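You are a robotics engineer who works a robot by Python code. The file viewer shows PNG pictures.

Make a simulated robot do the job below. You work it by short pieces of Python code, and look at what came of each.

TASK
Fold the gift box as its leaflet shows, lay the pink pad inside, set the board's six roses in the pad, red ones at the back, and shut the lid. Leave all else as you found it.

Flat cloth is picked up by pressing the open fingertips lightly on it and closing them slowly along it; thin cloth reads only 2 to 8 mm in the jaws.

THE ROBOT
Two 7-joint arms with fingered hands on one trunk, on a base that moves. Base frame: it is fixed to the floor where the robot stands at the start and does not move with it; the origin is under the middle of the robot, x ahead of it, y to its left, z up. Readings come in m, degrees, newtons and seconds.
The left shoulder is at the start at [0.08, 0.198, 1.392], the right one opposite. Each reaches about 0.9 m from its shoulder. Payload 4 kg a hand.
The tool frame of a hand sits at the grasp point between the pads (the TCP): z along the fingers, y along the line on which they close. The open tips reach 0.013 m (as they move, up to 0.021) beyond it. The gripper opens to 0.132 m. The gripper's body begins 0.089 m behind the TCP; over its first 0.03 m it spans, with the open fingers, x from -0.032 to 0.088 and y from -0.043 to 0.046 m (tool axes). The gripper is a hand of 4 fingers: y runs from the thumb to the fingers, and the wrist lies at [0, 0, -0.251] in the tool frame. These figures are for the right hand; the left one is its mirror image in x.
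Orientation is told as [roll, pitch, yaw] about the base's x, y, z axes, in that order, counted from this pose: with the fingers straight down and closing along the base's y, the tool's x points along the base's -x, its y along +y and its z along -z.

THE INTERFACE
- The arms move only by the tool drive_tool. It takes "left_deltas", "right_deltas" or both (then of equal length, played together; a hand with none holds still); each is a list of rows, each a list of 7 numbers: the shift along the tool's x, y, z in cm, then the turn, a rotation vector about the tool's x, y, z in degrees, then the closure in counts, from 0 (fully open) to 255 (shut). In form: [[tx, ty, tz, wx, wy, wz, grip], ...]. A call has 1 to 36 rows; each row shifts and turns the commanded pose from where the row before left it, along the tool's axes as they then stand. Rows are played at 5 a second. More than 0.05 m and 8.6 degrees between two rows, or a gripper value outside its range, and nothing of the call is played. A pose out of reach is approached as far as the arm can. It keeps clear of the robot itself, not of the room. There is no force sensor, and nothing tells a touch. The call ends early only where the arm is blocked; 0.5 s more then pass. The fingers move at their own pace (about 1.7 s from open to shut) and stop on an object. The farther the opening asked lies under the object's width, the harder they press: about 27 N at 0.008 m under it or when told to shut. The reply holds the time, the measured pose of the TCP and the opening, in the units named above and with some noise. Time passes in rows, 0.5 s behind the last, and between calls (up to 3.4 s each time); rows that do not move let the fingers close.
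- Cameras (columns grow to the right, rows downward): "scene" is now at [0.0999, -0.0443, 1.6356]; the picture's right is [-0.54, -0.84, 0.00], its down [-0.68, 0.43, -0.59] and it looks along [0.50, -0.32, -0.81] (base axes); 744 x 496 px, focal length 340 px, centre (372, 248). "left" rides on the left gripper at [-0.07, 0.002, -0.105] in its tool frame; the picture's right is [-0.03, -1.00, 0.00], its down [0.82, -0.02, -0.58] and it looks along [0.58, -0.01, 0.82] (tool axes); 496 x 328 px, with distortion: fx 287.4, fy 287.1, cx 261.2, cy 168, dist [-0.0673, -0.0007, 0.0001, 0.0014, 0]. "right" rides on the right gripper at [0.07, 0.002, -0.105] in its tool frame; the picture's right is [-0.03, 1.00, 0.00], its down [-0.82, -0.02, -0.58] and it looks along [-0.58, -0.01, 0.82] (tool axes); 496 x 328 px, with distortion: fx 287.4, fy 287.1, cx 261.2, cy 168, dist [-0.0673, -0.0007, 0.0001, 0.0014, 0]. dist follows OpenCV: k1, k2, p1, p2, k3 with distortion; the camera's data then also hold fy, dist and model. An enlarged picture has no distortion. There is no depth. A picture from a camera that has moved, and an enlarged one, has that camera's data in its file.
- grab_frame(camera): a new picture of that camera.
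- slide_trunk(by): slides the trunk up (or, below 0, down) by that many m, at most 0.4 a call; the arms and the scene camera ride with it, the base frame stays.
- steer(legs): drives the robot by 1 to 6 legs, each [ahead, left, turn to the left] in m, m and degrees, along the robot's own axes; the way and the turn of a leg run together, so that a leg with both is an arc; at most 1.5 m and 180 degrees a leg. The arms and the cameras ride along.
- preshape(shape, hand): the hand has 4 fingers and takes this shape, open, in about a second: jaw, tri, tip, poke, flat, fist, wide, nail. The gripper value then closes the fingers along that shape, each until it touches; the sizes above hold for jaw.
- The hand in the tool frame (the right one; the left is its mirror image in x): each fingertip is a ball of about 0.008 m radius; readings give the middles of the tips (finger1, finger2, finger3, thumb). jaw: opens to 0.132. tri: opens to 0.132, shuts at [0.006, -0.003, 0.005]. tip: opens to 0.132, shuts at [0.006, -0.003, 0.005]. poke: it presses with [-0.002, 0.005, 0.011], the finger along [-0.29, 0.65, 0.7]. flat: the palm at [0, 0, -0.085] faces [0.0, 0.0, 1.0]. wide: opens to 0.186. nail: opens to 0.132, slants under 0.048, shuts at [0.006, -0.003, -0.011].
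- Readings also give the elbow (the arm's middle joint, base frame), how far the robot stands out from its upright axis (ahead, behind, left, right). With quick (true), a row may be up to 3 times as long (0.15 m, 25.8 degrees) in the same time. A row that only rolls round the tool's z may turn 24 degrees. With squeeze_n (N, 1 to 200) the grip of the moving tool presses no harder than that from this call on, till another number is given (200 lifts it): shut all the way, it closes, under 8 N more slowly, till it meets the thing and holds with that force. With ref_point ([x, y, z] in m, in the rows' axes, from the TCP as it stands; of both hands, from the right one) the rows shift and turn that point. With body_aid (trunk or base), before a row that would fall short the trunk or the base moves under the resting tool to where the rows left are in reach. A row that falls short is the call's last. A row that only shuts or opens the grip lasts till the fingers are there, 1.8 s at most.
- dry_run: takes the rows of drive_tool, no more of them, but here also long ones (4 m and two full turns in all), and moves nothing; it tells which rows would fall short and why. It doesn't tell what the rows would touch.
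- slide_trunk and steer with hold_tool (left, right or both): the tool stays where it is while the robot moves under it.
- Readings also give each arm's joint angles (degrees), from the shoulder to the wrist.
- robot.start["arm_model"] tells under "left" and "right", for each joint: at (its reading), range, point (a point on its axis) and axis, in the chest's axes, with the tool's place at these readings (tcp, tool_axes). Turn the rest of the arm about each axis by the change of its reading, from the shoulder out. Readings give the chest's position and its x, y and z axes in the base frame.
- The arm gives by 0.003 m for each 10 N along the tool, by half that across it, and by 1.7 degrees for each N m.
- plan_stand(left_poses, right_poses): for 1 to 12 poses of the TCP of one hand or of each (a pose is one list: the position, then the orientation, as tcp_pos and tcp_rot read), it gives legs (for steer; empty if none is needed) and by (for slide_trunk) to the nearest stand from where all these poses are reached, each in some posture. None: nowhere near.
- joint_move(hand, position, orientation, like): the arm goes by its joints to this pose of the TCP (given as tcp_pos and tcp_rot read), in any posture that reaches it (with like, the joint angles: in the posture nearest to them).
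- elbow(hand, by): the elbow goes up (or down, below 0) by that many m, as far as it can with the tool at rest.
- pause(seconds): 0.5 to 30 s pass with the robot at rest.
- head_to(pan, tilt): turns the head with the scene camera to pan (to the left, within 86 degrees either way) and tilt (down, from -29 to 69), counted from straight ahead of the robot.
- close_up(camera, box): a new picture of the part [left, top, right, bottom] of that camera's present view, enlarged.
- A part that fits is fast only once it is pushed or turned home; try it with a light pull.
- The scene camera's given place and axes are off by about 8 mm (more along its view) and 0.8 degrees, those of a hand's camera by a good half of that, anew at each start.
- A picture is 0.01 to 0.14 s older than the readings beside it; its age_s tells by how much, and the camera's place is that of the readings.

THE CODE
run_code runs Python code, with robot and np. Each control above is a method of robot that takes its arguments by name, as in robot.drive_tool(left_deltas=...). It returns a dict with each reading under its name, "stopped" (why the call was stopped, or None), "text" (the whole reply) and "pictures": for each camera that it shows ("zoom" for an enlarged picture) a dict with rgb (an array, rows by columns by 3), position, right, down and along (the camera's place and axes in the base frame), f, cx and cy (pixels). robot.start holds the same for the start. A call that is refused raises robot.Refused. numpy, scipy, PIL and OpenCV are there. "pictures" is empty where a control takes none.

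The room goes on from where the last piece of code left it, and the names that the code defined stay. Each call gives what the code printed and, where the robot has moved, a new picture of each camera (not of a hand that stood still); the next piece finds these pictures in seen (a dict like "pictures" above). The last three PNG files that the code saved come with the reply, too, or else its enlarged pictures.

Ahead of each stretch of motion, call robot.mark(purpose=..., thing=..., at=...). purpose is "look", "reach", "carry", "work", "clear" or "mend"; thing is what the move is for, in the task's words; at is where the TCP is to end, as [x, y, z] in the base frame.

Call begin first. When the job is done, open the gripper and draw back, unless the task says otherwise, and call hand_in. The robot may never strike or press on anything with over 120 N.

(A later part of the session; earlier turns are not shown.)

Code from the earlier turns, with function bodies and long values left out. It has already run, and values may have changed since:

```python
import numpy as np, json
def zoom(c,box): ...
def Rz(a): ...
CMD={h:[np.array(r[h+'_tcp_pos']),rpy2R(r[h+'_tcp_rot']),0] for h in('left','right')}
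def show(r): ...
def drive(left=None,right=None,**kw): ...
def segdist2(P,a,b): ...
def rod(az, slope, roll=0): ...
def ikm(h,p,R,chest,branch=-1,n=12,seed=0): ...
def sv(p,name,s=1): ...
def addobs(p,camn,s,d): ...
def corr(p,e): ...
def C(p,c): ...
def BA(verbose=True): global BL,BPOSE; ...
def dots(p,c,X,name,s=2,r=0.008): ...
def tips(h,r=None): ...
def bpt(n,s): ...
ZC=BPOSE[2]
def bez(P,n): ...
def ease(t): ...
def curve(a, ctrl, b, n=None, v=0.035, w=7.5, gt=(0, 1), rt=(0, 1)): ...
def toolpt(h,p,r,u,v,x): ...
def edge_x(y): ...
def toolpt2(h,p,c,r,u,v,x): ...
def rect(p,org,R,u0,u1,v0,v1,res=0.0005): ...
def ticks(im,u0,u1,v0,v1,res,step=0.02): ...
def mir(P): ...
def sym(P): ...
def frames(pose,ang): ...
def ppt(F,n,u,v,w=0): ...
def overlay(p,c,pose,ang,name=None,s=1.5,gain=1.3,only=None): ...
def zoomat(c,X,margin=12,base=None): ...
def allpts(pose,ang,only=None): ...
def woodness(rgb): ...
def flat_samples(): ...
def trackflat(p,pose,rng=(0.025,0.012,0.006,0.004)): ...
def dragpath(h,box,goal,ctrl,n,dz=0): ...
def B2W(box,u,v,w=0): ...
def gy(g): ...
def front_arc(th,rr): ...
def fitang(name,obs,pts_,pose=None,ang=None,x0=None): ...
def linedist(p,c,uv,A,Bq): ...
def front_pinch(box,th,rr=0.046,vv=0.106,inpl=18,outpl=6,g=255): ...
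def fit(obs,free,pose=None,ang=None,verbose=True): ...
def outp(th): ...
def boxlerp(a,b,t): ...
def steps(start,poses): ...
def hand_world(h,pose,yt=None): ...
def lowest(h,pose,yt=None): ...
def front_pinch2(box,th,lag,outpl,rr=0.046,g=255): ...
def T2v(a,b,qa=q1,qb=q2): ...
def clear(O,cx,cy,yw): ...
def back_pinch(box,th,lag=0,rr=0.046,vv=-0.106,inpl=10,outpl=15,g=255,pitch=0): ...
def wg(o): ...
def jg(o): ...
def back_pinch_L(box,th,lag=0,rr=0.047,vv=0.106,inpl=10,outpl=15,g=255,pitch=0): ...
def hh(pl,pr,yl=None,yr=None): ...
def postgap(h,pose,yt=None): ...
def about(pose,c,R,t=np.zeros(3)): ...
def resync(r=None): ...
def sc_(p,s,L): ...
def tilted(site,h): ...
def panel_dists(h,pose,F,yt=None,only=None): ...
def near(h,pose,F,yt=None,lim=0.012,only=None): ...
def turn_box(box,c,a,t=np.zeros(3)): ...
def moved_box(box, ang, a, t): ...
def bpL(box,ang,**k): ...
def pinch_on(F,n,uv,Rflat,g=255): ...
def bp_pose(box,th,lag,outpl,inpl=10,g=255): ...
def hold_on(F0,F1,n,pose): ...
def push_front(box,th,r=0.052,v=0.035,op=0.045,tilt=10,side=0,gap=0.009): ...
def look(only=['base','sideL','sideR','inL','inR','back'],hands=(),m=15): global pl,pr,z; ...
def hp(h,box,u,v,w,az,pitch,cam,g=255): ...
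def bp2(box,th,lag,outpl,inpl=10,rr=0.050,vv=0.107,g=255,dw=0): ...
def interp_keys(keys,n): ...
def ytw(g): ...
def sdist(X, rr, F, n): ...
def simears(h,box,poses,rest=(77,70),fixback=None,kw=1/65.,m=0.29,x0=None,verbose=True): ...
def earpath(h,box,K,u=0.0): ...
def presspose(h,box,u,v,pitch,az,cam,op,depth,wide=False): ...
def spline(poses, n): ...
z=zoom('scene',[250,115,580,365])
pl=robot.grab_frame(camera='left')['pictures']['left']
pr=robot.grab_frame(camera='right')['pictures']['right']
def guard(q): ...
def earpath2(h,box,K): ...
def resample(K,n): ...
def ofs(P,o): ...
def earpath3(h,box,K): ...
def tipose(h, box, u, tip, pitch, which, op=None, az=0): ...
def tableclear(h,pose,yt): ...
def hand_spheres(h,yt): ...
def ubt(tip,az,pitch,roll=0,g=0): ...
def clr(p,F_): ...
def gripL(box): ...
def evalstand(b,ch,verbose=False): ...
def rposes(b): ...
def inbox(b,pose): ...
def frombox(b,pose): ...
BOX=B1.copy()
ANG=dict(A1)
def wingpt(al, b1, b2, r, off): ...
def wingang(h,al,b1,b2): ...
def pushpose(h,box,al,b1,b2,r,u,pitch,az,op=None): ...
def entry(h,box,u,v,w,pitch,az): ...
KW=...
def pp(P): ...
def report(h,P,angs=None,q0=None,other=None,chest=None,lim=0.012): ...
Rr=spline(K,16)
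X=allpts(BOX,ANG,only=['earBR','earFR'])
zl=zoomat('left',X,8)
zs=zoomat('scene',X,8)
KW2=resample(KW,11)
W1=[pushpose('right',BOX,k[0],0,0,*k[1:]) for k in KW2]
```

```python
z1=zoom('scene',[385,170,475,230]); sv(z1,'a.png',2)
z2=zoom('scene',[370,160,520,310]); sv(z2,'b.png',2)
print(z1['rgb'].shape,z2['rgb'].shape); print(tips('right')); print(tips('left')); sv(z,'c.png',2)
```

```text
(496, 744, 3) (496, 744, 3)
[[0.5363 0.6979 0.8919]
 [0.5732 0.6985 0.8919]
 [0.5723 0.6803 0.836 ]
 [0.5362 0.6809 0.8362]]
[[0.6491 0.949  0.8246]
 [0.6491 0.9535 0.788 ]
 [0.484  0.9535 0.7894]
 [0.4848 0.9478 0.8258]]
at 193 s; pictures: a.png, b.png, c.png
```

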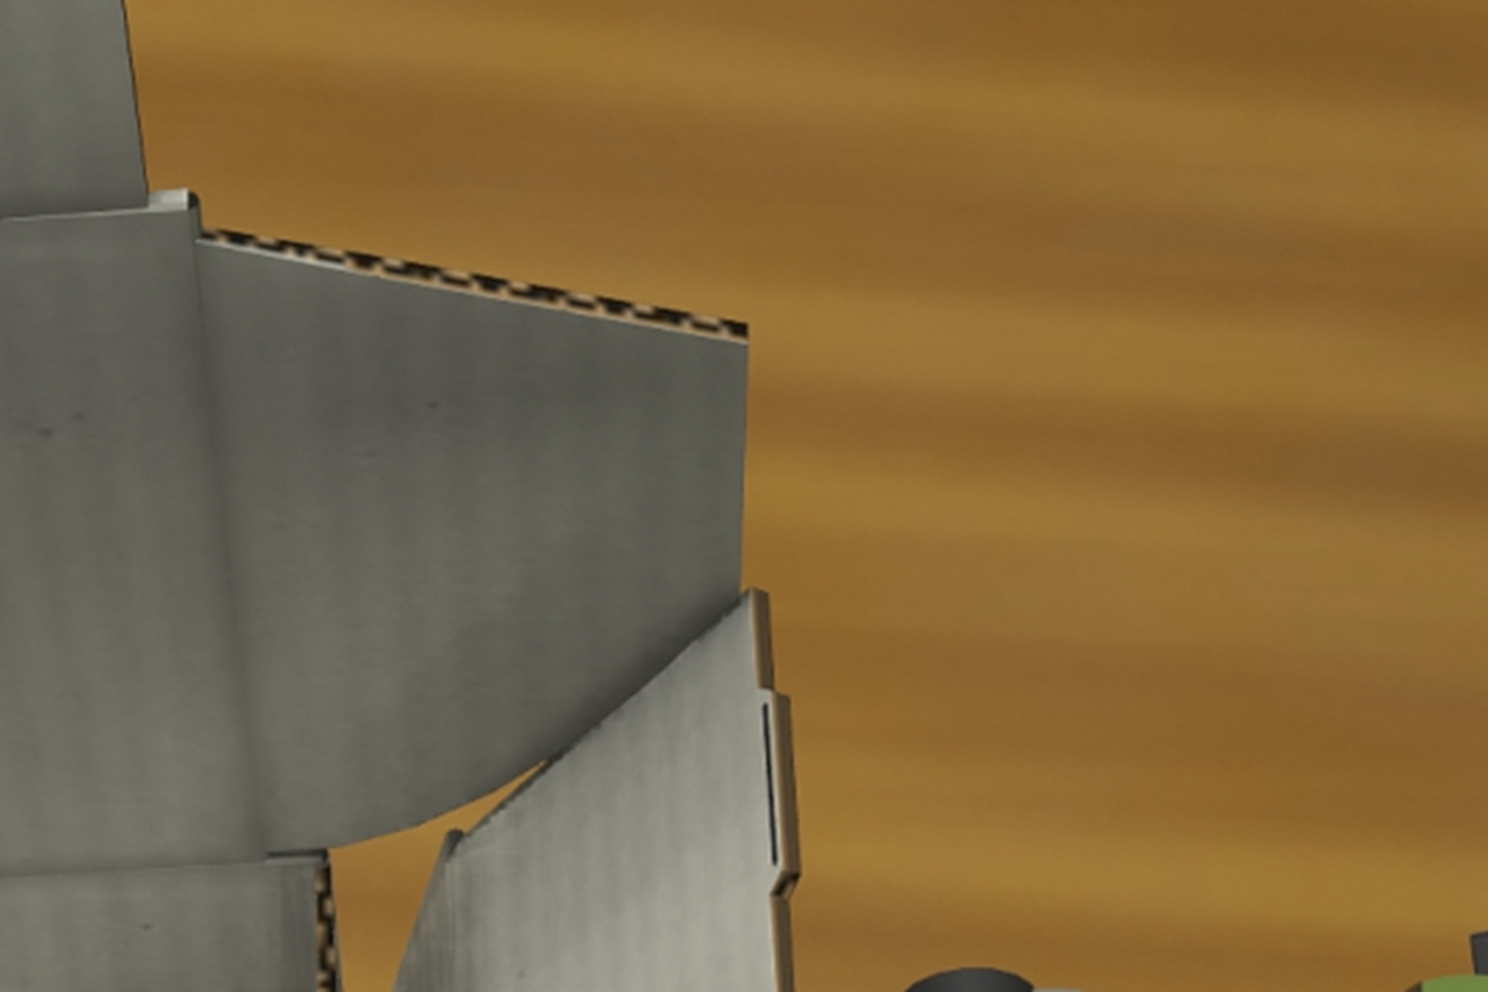

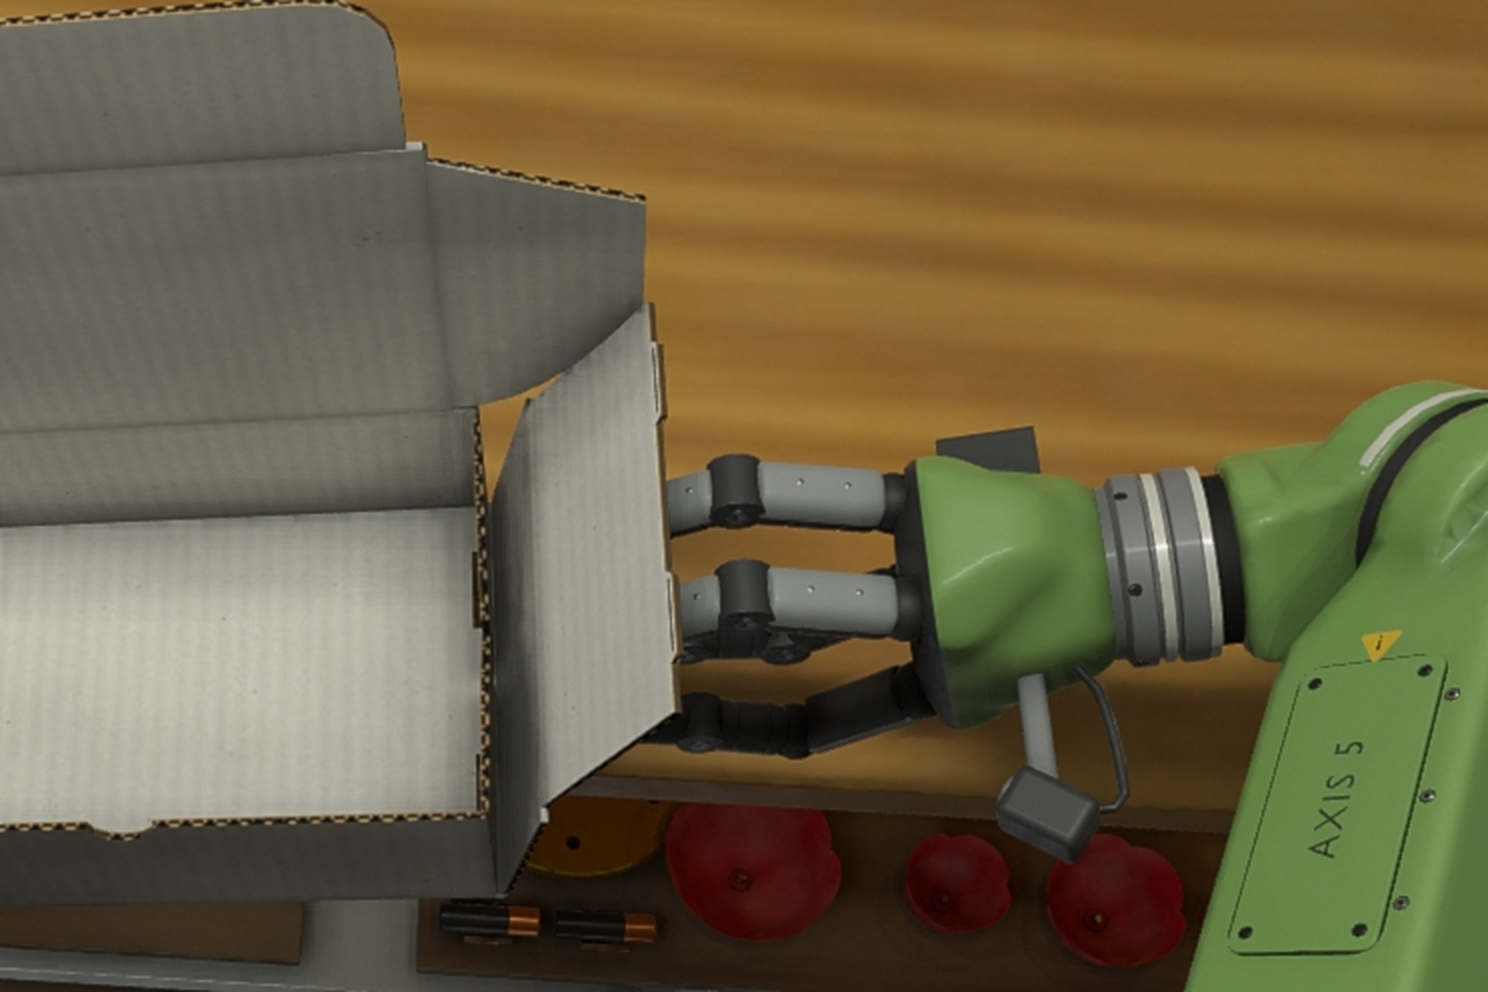

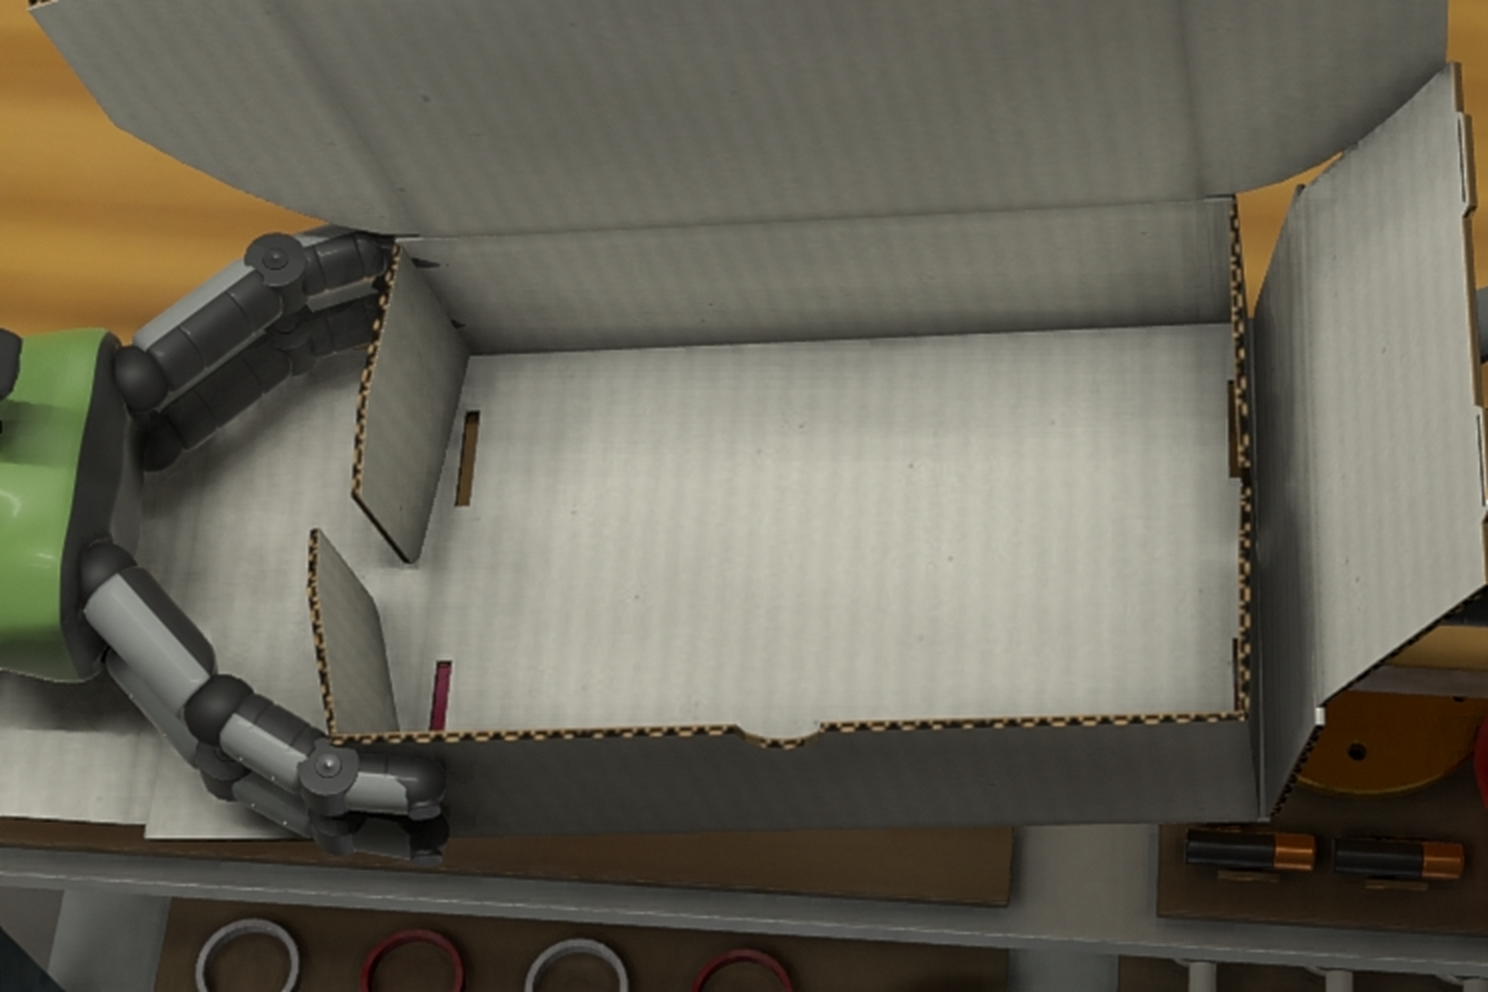

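```python
obs=sc_(z,2,[((469,355),'base',(0.075,0.116)),((1232,323),'base',(0.075,-0.1),(0.075,0.1)),((1245,716),'front',(-0.149,-0.117)),((335,742),'front',(-0.149,0.117)),
 ((1235,197),'back',(0.15,-0.117)),((398,239),'back',(0.15,0.117)),((1302,186),'sideR',(0.0775,-0.194)),((1322,714),'sideR',(-0.0775,-0.194)),((1268,818),'sideR',(-0.0775,-0.122)),
 ((1455,64),'inR',(0.0703,-0.2705)),((1486,585),'inR',(-0.0703,-0.2705)),((472,411),'base',(0.056,0.114)),((463,505),'base',(0.025,0.114)),((444,661),'base',(-0.025,0.114))])
obs+=sc_(z2,2,[((645,202),'wingR',(0.2695,-0.173)),((425,145),'lid',(0.298,-0.11))])
obs+=[(pl,'left',(416/2,37/2),'base',(0.056,-0.114)),(pl,'left',(636/2,42/2),'base',(-0.056,-0.114)),(pl,'left',(35/2,237/2),'back',(0.148,0.117)),(pl,'left',(990/2,265/2),'front',(-0.148,0.117))]
A0=dict(ANG,earBR=90,earFR=90,sideR=75)
P,A=fit(obs,['x','y','z','yaw','roll','pitch','front','back','sideR','inR','lid','wingR'],ang=A0)
overlay(z,'scene',P,A,'a.png',2); overlay(pl,'left',P,A,'b.png',2,gain=1); overlay(pr,'right',P,A,'c.png',2,gain=1.5)
```

```text
{'x': np.float64(565.8), 'y': np.float64(843.1), 'z': np.float64(783.1), 'yaw': np.float64(-0.9), 'roll': np.float64(-7.9), 'pitch': np.float64(-0.1), 'front': np.float64(90.3), 'back': np.float64(92.2), 'sideR': np.float64(77.6), 'inR': np.float64(-20.2), 'lid': np.float64(-1.6), 'wingR': np.float64(3.6)} res mm [ 1.4  1.1  0.2 -0.5 -0.1 -0.8 -1.4 -0.7 -0.1 -0.6 -0.5  0.3 -0.8 -0.8  2.   0.3  0.1  0.1 -0.8  0.4 -0.3  0.6  0.6  0.2  0.2  0.2  0.7  0.2  0.  -0.4 -0.1 -1.2 -0.3 -0.6  1.   0.8 -0.5  0.6 -0.9]
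at 193 s; pictures: a.png, b.png, c.png
```

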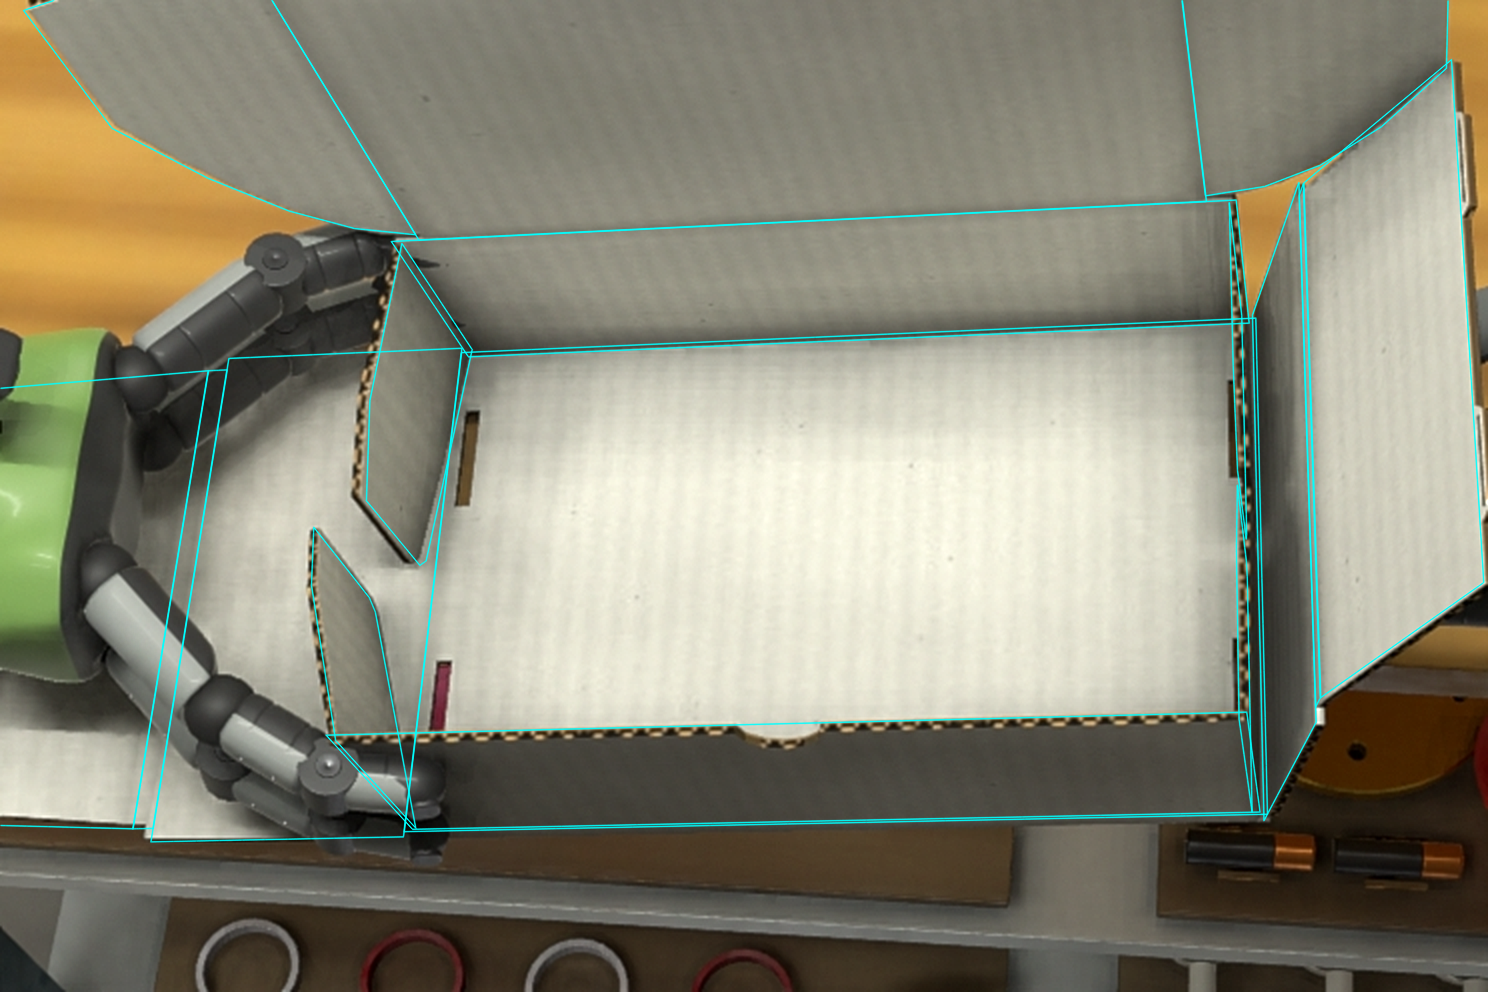

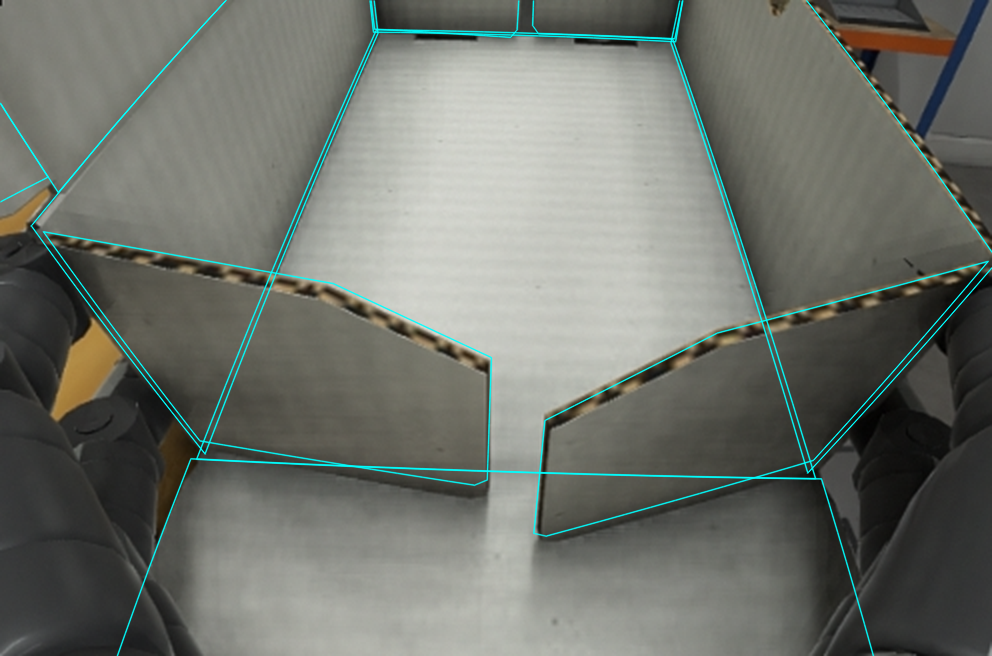

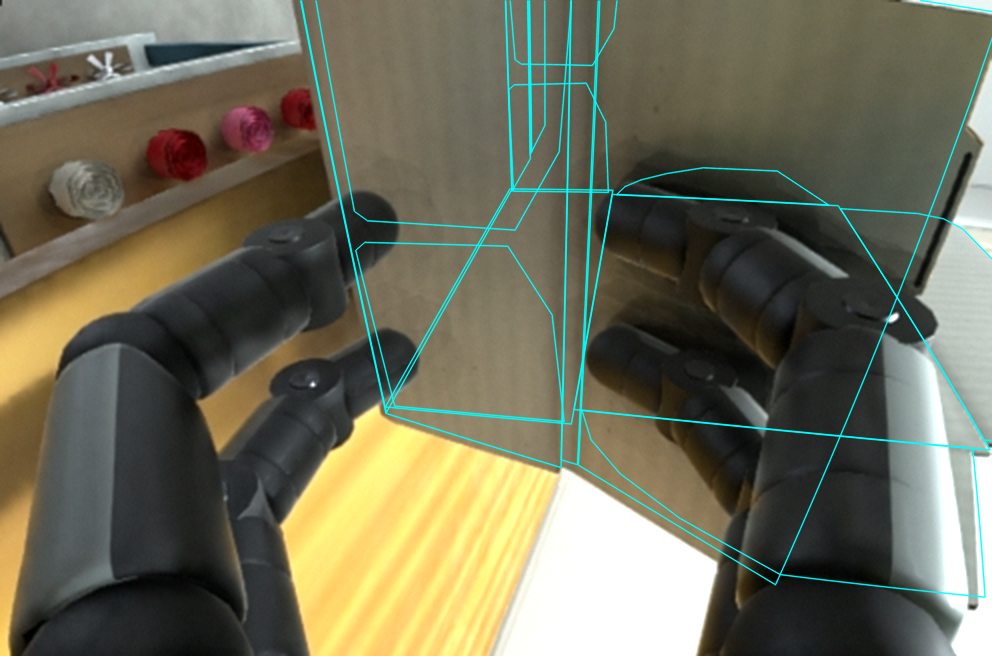

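```python
Lc=tuple(CMD['left']); Lr=(Lc[0]+np.array([0.002,0,0]),Lc[1],wg(0.163))
Rr2=[W1[9],W1[8],W1[7],W1[7],W1[7]]
Ll=[Lc,Lc,Lc,Lc,Lr]
robot.mark(purpose='mend',thing='right side wall caught on the lid wing',at=[float(x) for x in W1[7][0]])
r=drive(left=Ll,right=Rr2); ANG.update(earBR=88,earFR=88,sideR=62,inR=-6,back=88,front=89); look(hands=('left',),only=['base','sideL','sideR','inR','back','wingR'])
```

```text
t 195.5 stopped: None base [0.1339, 0.8006, 0.2] chest z 1.2889
  left [0.5645 0.9439 0.8026] [-1.2, -81.2, -89.3] open 0.162 | err mm [-1.4 -0.   0.4] deg 0.2 q [27.9, 8.2, 20.9, 38.0, 128.8, -147.3, 30.4]
  right [0.5287 0.6375 0.8448] [78.4, 0.1, -10.2] open 0.0457 | err mm [-0.9 -1.6  1.3] deg 0.2 q [38.1, -17.0, 39.9, 56.5, 134.8, -151.1, -44.6]
at 196 s; pictures: scene, right, left, a.png, b.png
```

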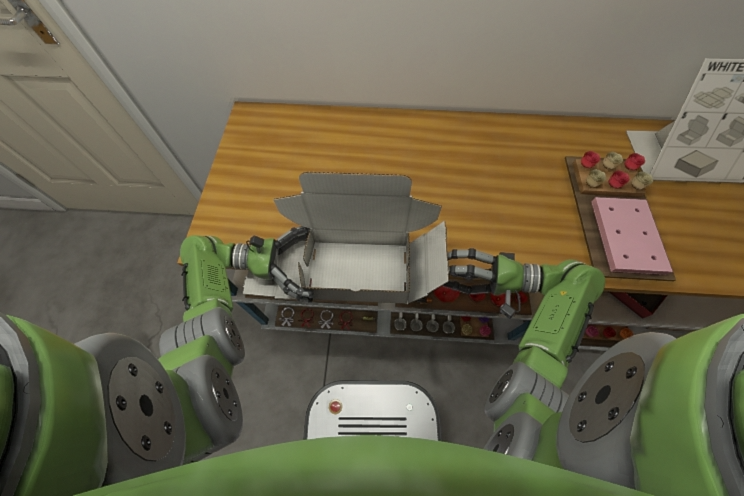

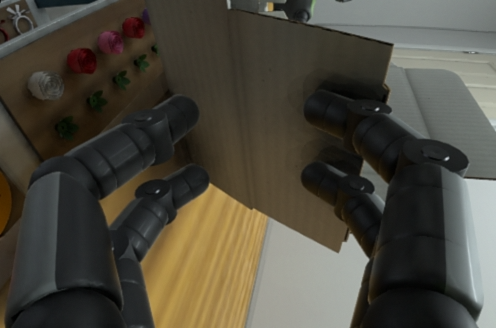

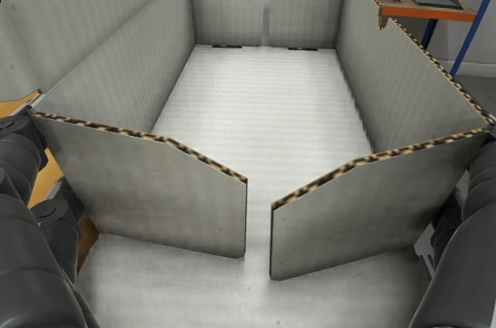

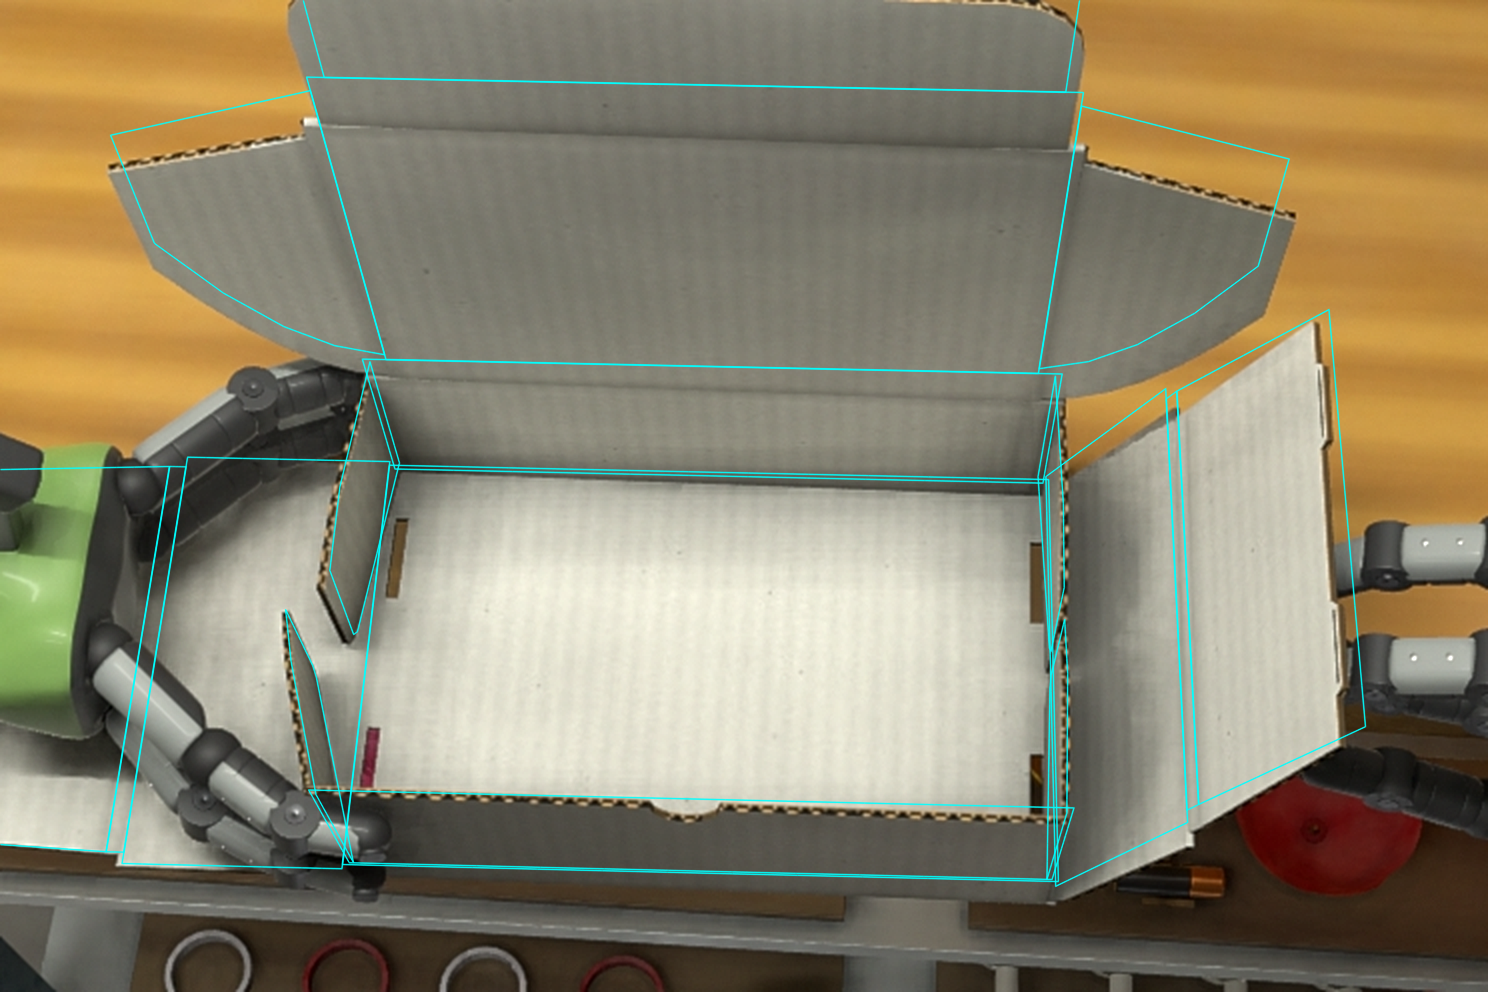

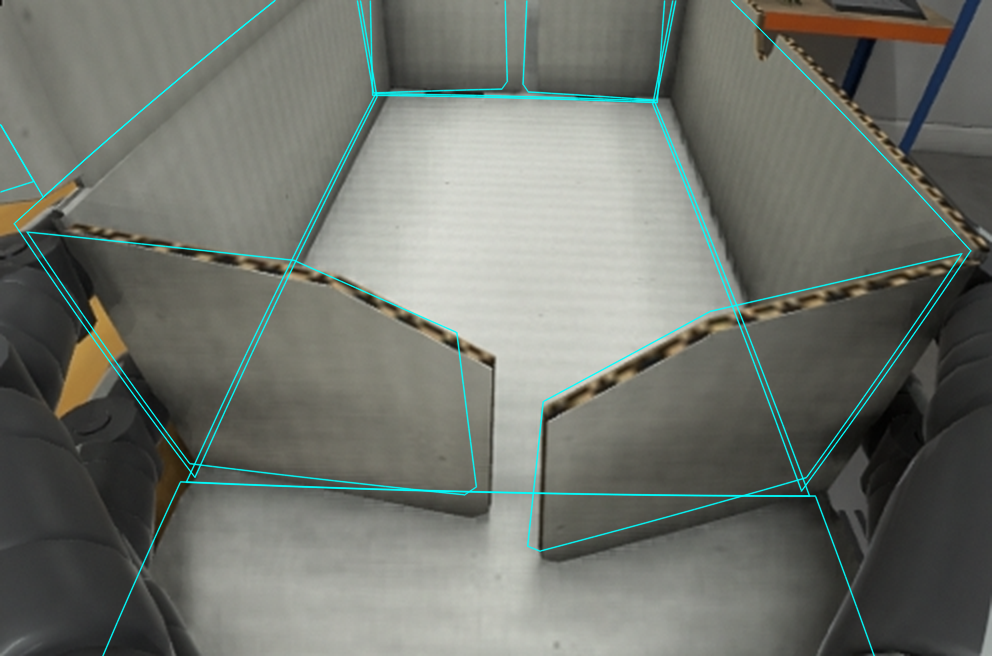

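```python
obs=sc_(z,2,[((398,476),'base',(0.075,0.116)),((1030,494),'base',(0.075,-0.1),(0.075,0.1)),((1066,820),'front',(-0.149,-0.117)),((309,792),'front',(-0.149,0.117)),
 ((1063,399),'back',(0.15,-0.117)),((368,376),'back',(0.15,0.117)),((1177,409),'sideR',(0.0775,-0.194)),((1191,846),'sideR',(-0.0775,-0.194)),((1056,903),'sideR',(-0.0775,-0.122)),
 ((1316,323),'inR',(0.0703,-0.2705)),((1342,744),'inR',(-0.0703,-0.2705)),((402,519),'base',(0.056,0.114)),((392,597),'base',(0.025,0.114)),((374,728),'base',(-0.025,0.114)),((1037,543),'base',(0.056,-0.114)),
 ((1296,216),'wingR',(0.2695,-0.173)),((1085,147),'lid',(0.298,-0.11)),((303,122),'lid',(0.298,0.11)),((1265,313),'wingR',(0.215,-0.173))])
obs+=[(pl,'left',(424/2,94/2),'base',(0.056,-0.114)),(pl,'left',(636/2,99/2),'base',(-0.056,-0.114)),(pl,'left',(58/2,226/2),'back',(0.148,0.117)),(pl,'left',(985/2,252/2),'front',(-0.148,0.117))]
P,A=fit(obs,['x','y','z','yaw','roll','pitch','front','back','sideR','inR','lid','wingR'])
overlay(z,'scene',P,A,'a.png',2); overlay(pl,'left',P,A,'b.png',2,gain=1)
print([np.round(Rz(P[3]).T@(t-P[:3]),4) for t in tips('left')]); print([np.round(Rz(P[3]).T@(t-P[:3]),4) for t in tips('right')])
```

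```text
{'x': np.float64(560.5), 'y': np.float64(841.7), 'z': np.float64(764.3), 'yaw': np.float64(-2.0), 'roll': np.float64(-0.4), 'pitch': np.float64(0.1), 'front': np.float64(91.0), 'back': np.float64(92.1), 'sideR': np.float64(60.6), 'inR': np.float64(3.8), 'lid': np.float64(-0.3), 'wingR': np.float64(1.9)} res mm [ 2.   0.   1.1 -0.3  0.4 -1.2 -1.1  0.2  0.2 -0.7 -0.8  0.4 -0.7  0.1 -0.4  0.6  0.3  0.1 -0.7  0.1  0.1 -0.2  0.6 -0.4  0.4 -0.5  0.6 -0.2  0.5  0.1  0.2  0.3  0.  -1.1 -0.7 -0.  -0.2 -0.   0.2
 -1.3  0.9  1.  -0.5 -0.4 -0.1]
[array([0.084 , 0.1029, 0.0555]), array([0.084 , 0.1107, 0.0207]), array([-0.0843,  0.1056,  0.0218]), array([-0.0827,  0.0988,  0.0569])]
[array([-0.0406, -0.19  ,  0.1092]), array([-0.0058, -0.1965,  0.1097]), array([-0.0075, -0.2089,  0.049 ]), array([-0.0432, -0.2035,  0.0492])]
at 196 s; pictures: a.png, b.png
```

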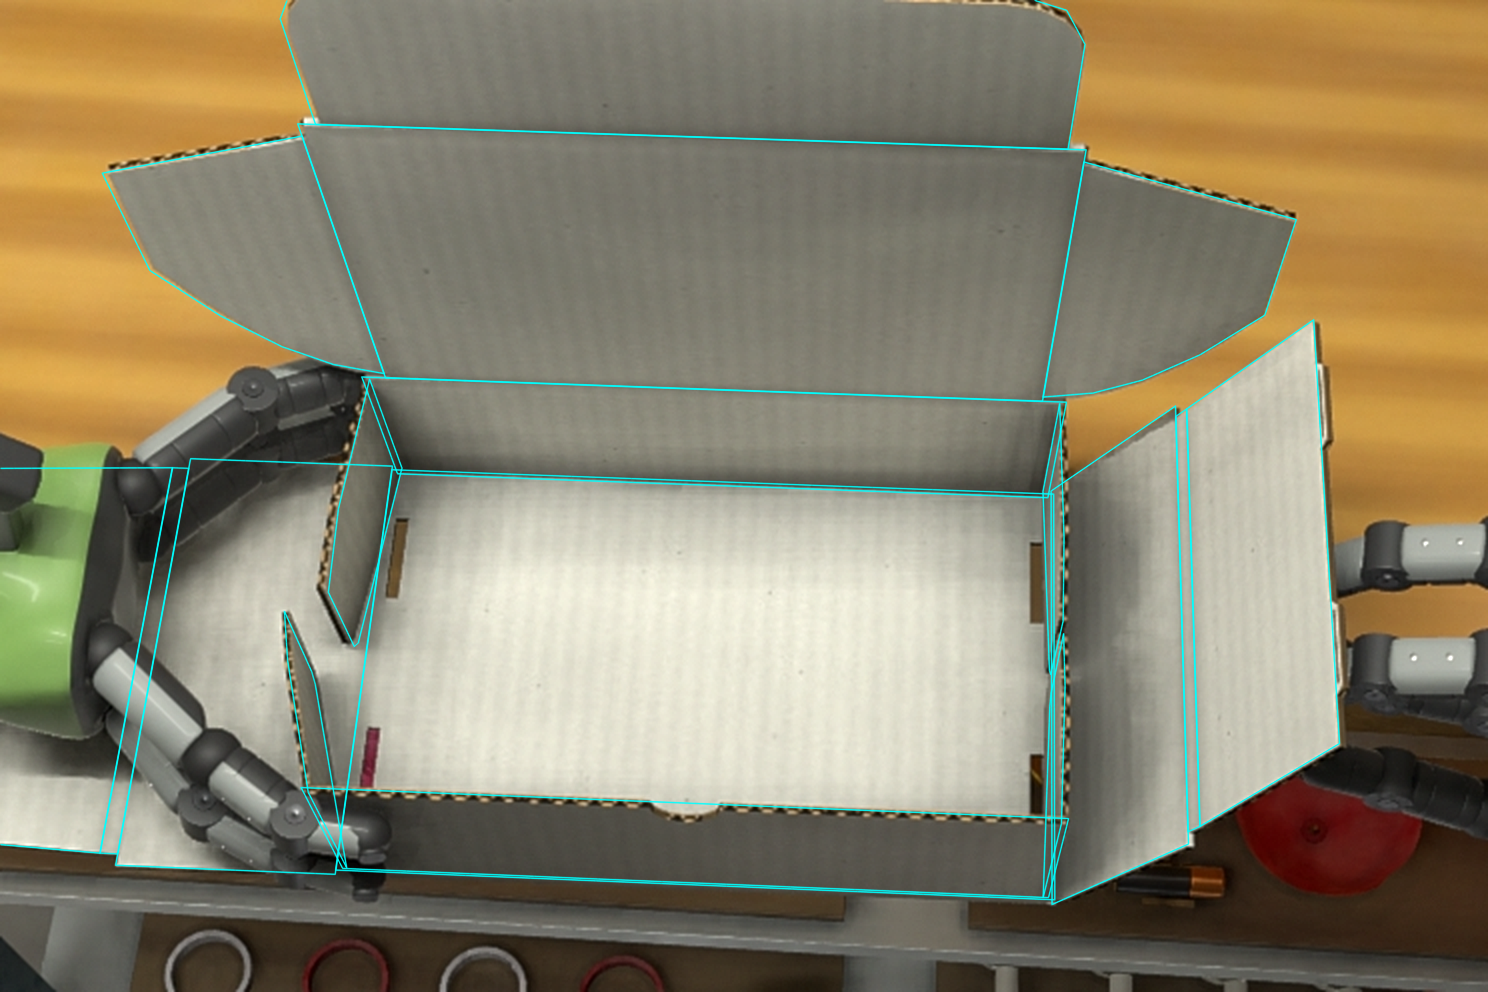

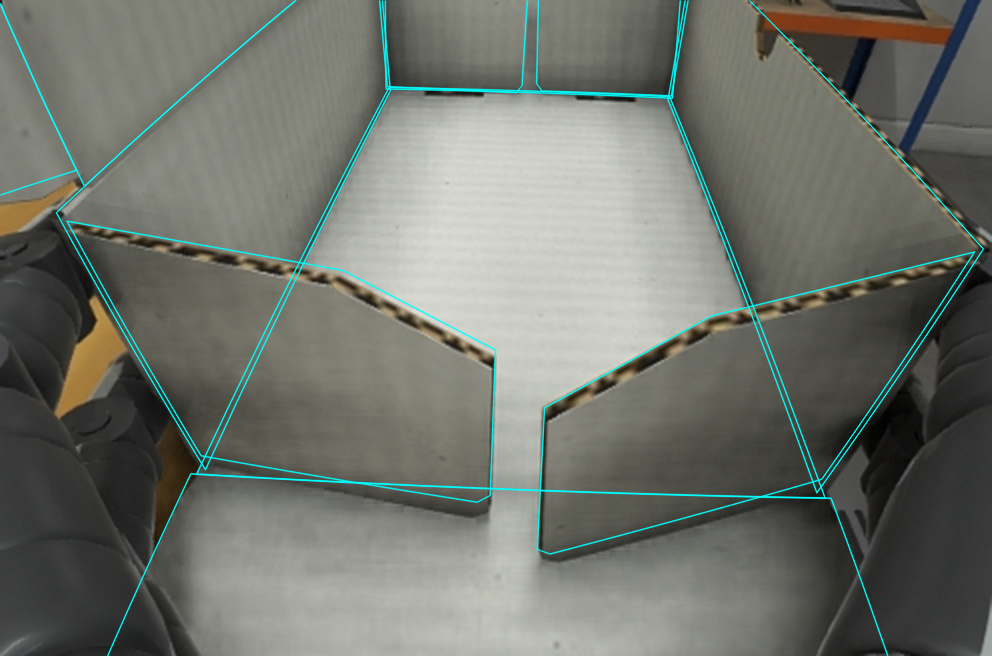

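```python
BOX=np.array([P[0],P[1],ZC,P[3],0,0]); ANG.update({k:A[k] for k in('front','back','sideR','inR','lid','wingR')})
Lr=(CMD['left'][0]+np.array([0.002,0,0.001]),CMD['left'][1],wg(0.173))
r=drive(left=[Lr]); look(hands=('left',),only=['base','sideL','sideR','inR','back','wingR'])
print([np.round(Rz(BOX[3]).T@(t-BOX[:3]),4) for t in tips('left')])
```

```text
t 196.2 stopped: None base [0.1339, 0.8006, 0.2] chest z 1.2889
  left [0.5661 0.9425 0.8047] [-1.1, -81.0, -89.3] open 0.1649 | err mm [-1.8 -1.4  1.5] deg 0.3 q [27.7, 8.3, 21.0, 38.0, 128.9, -147.1, 30.5]
  right [0.5289 0.6375 0.8448] [78.4, 0.1, -10.2] open 0.0466 | err mm [-0.7 -1.6  1.3] deg 0.2 q [38.1, -17.0, 39.9, 56.5, 134.8, -151.0, -44.7]
[array([0.089 , 0.1048, 0.061 ]), array([0.0894, 0.1103, 0.0257]), array([-0.086 ,  0.1068,  0.0263]), array([-0.0837,  0.0983,  0.0618])]
at 197 s; pictures: scene, left, a.png, b.png
```

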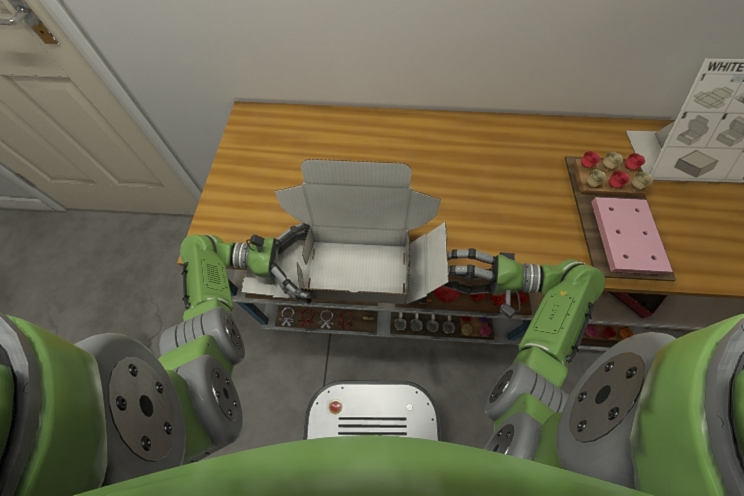

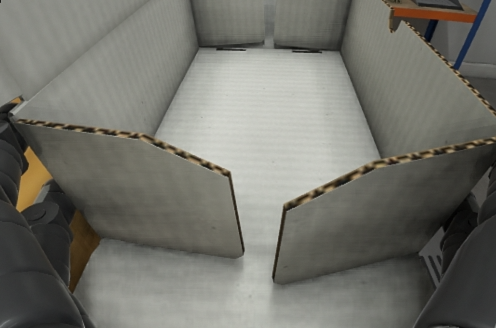

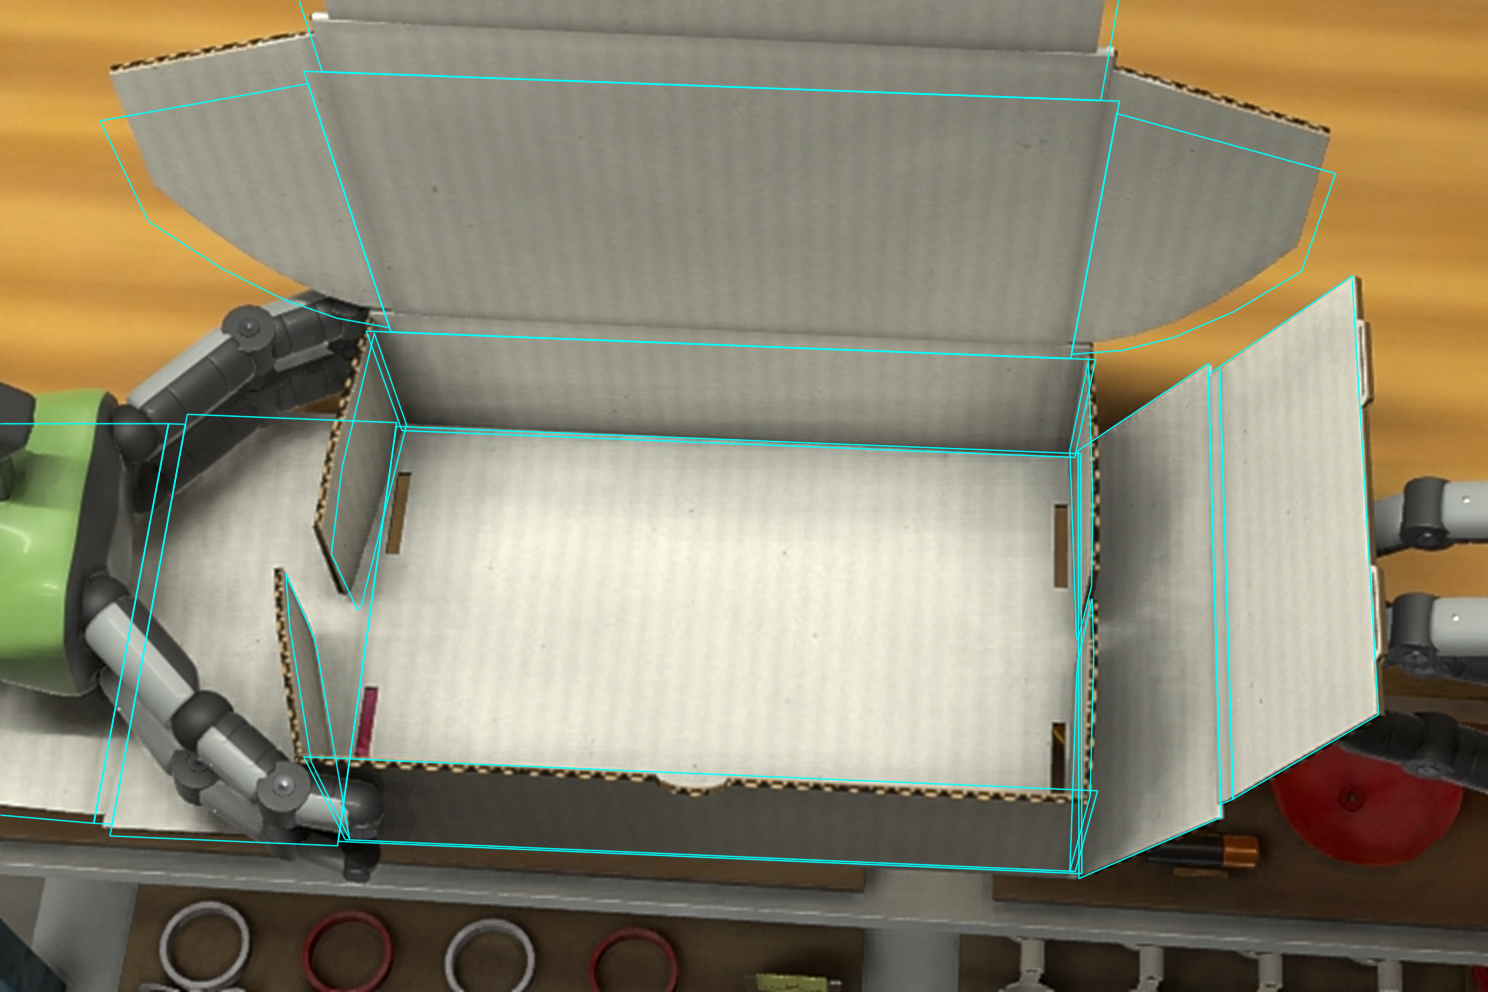

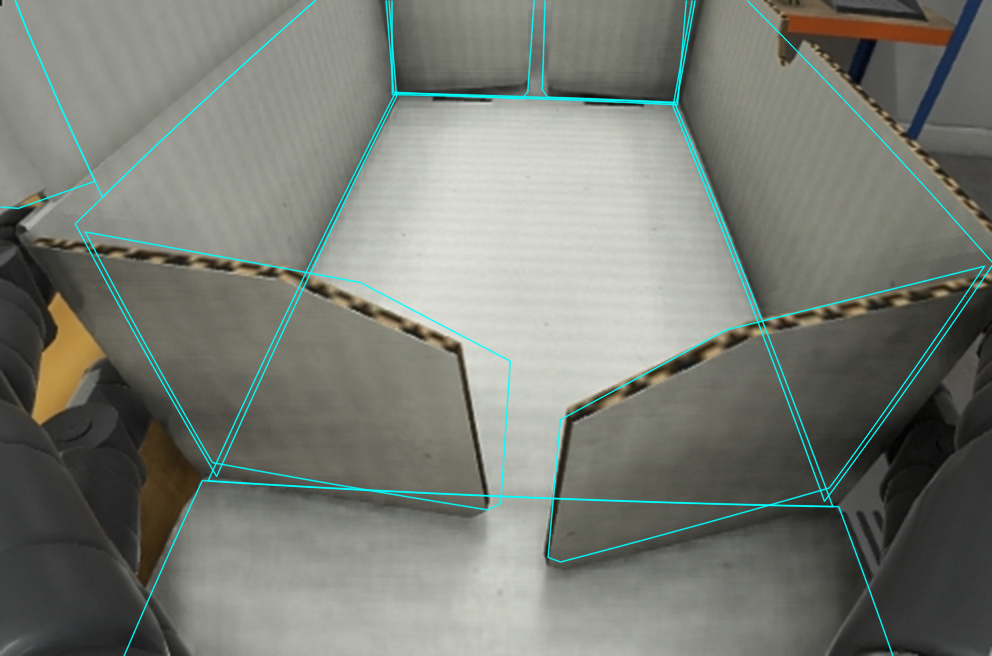

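```python
BOX=np.array([0.5635,0.8415,ZC,-1.3,0,0])
pa=pushpose('right',BOX,69,0,2,0.052,-0.027,13,7); pb=pushpose('right',BOX,76,0,3,0.052,-0.02,15,4); pc=pushpose('right',BOX,81,0,3,0.052,-0.015,17,2)
Lo=tuple(CMD['left']); Ls=(Lc[0]+np.array([0.002,0,0.001]),Lc[1],255)
robot.mark(purpose='work',thing='right side wall of the gift box',at=[float(x) for x in pc[0]])
r=drive(left=[Lo,Lo,Lo,Lo,Ls,Ls,Ls],right=[pa,pb,pc]); ANG.update(sideR=81,inR=3,back=92,front=91); look(hands=('left','right'),only=['base','sideL','sideR','inR','back','wingR'])
print([np.round(Rz(BOX[3]).T@(t-BOX[:3]),4) for t in tips('left')])
```

```text
t 198.8 stopped: None base [0.1339, 0.8006, 0.2] chest z 1.2889
  left [0.564  0.9447 0.8041] [0.3, -81.4, -90.8] open 0.1613 | err mm [-1.9  0.8  0.9] deg 0.4 q [28.0, 8.0, 21.2, 38.0, 129.2, -147.5, 30.5]
  right [0.5431 0.6793 0.862 ] [73.0, 0.0, -3.3] open 0.046 | err mm [-1.2 -0.3 -0.8] deg 0.0 q [28.1, -17.3, 42.6, 61.0, 128.9, -146.4, -42.5]
[array([0.0795, 0.103 , 0.061 ]), array([0.0802, 0.1085, 0.0249]), array([-0.0851,  0.1063,  0.0242]), array([-0.0832,  0.1006,  0.06  ])]
at 199 s; pictures: scene, right, left, a.png, b.png, c.png
```

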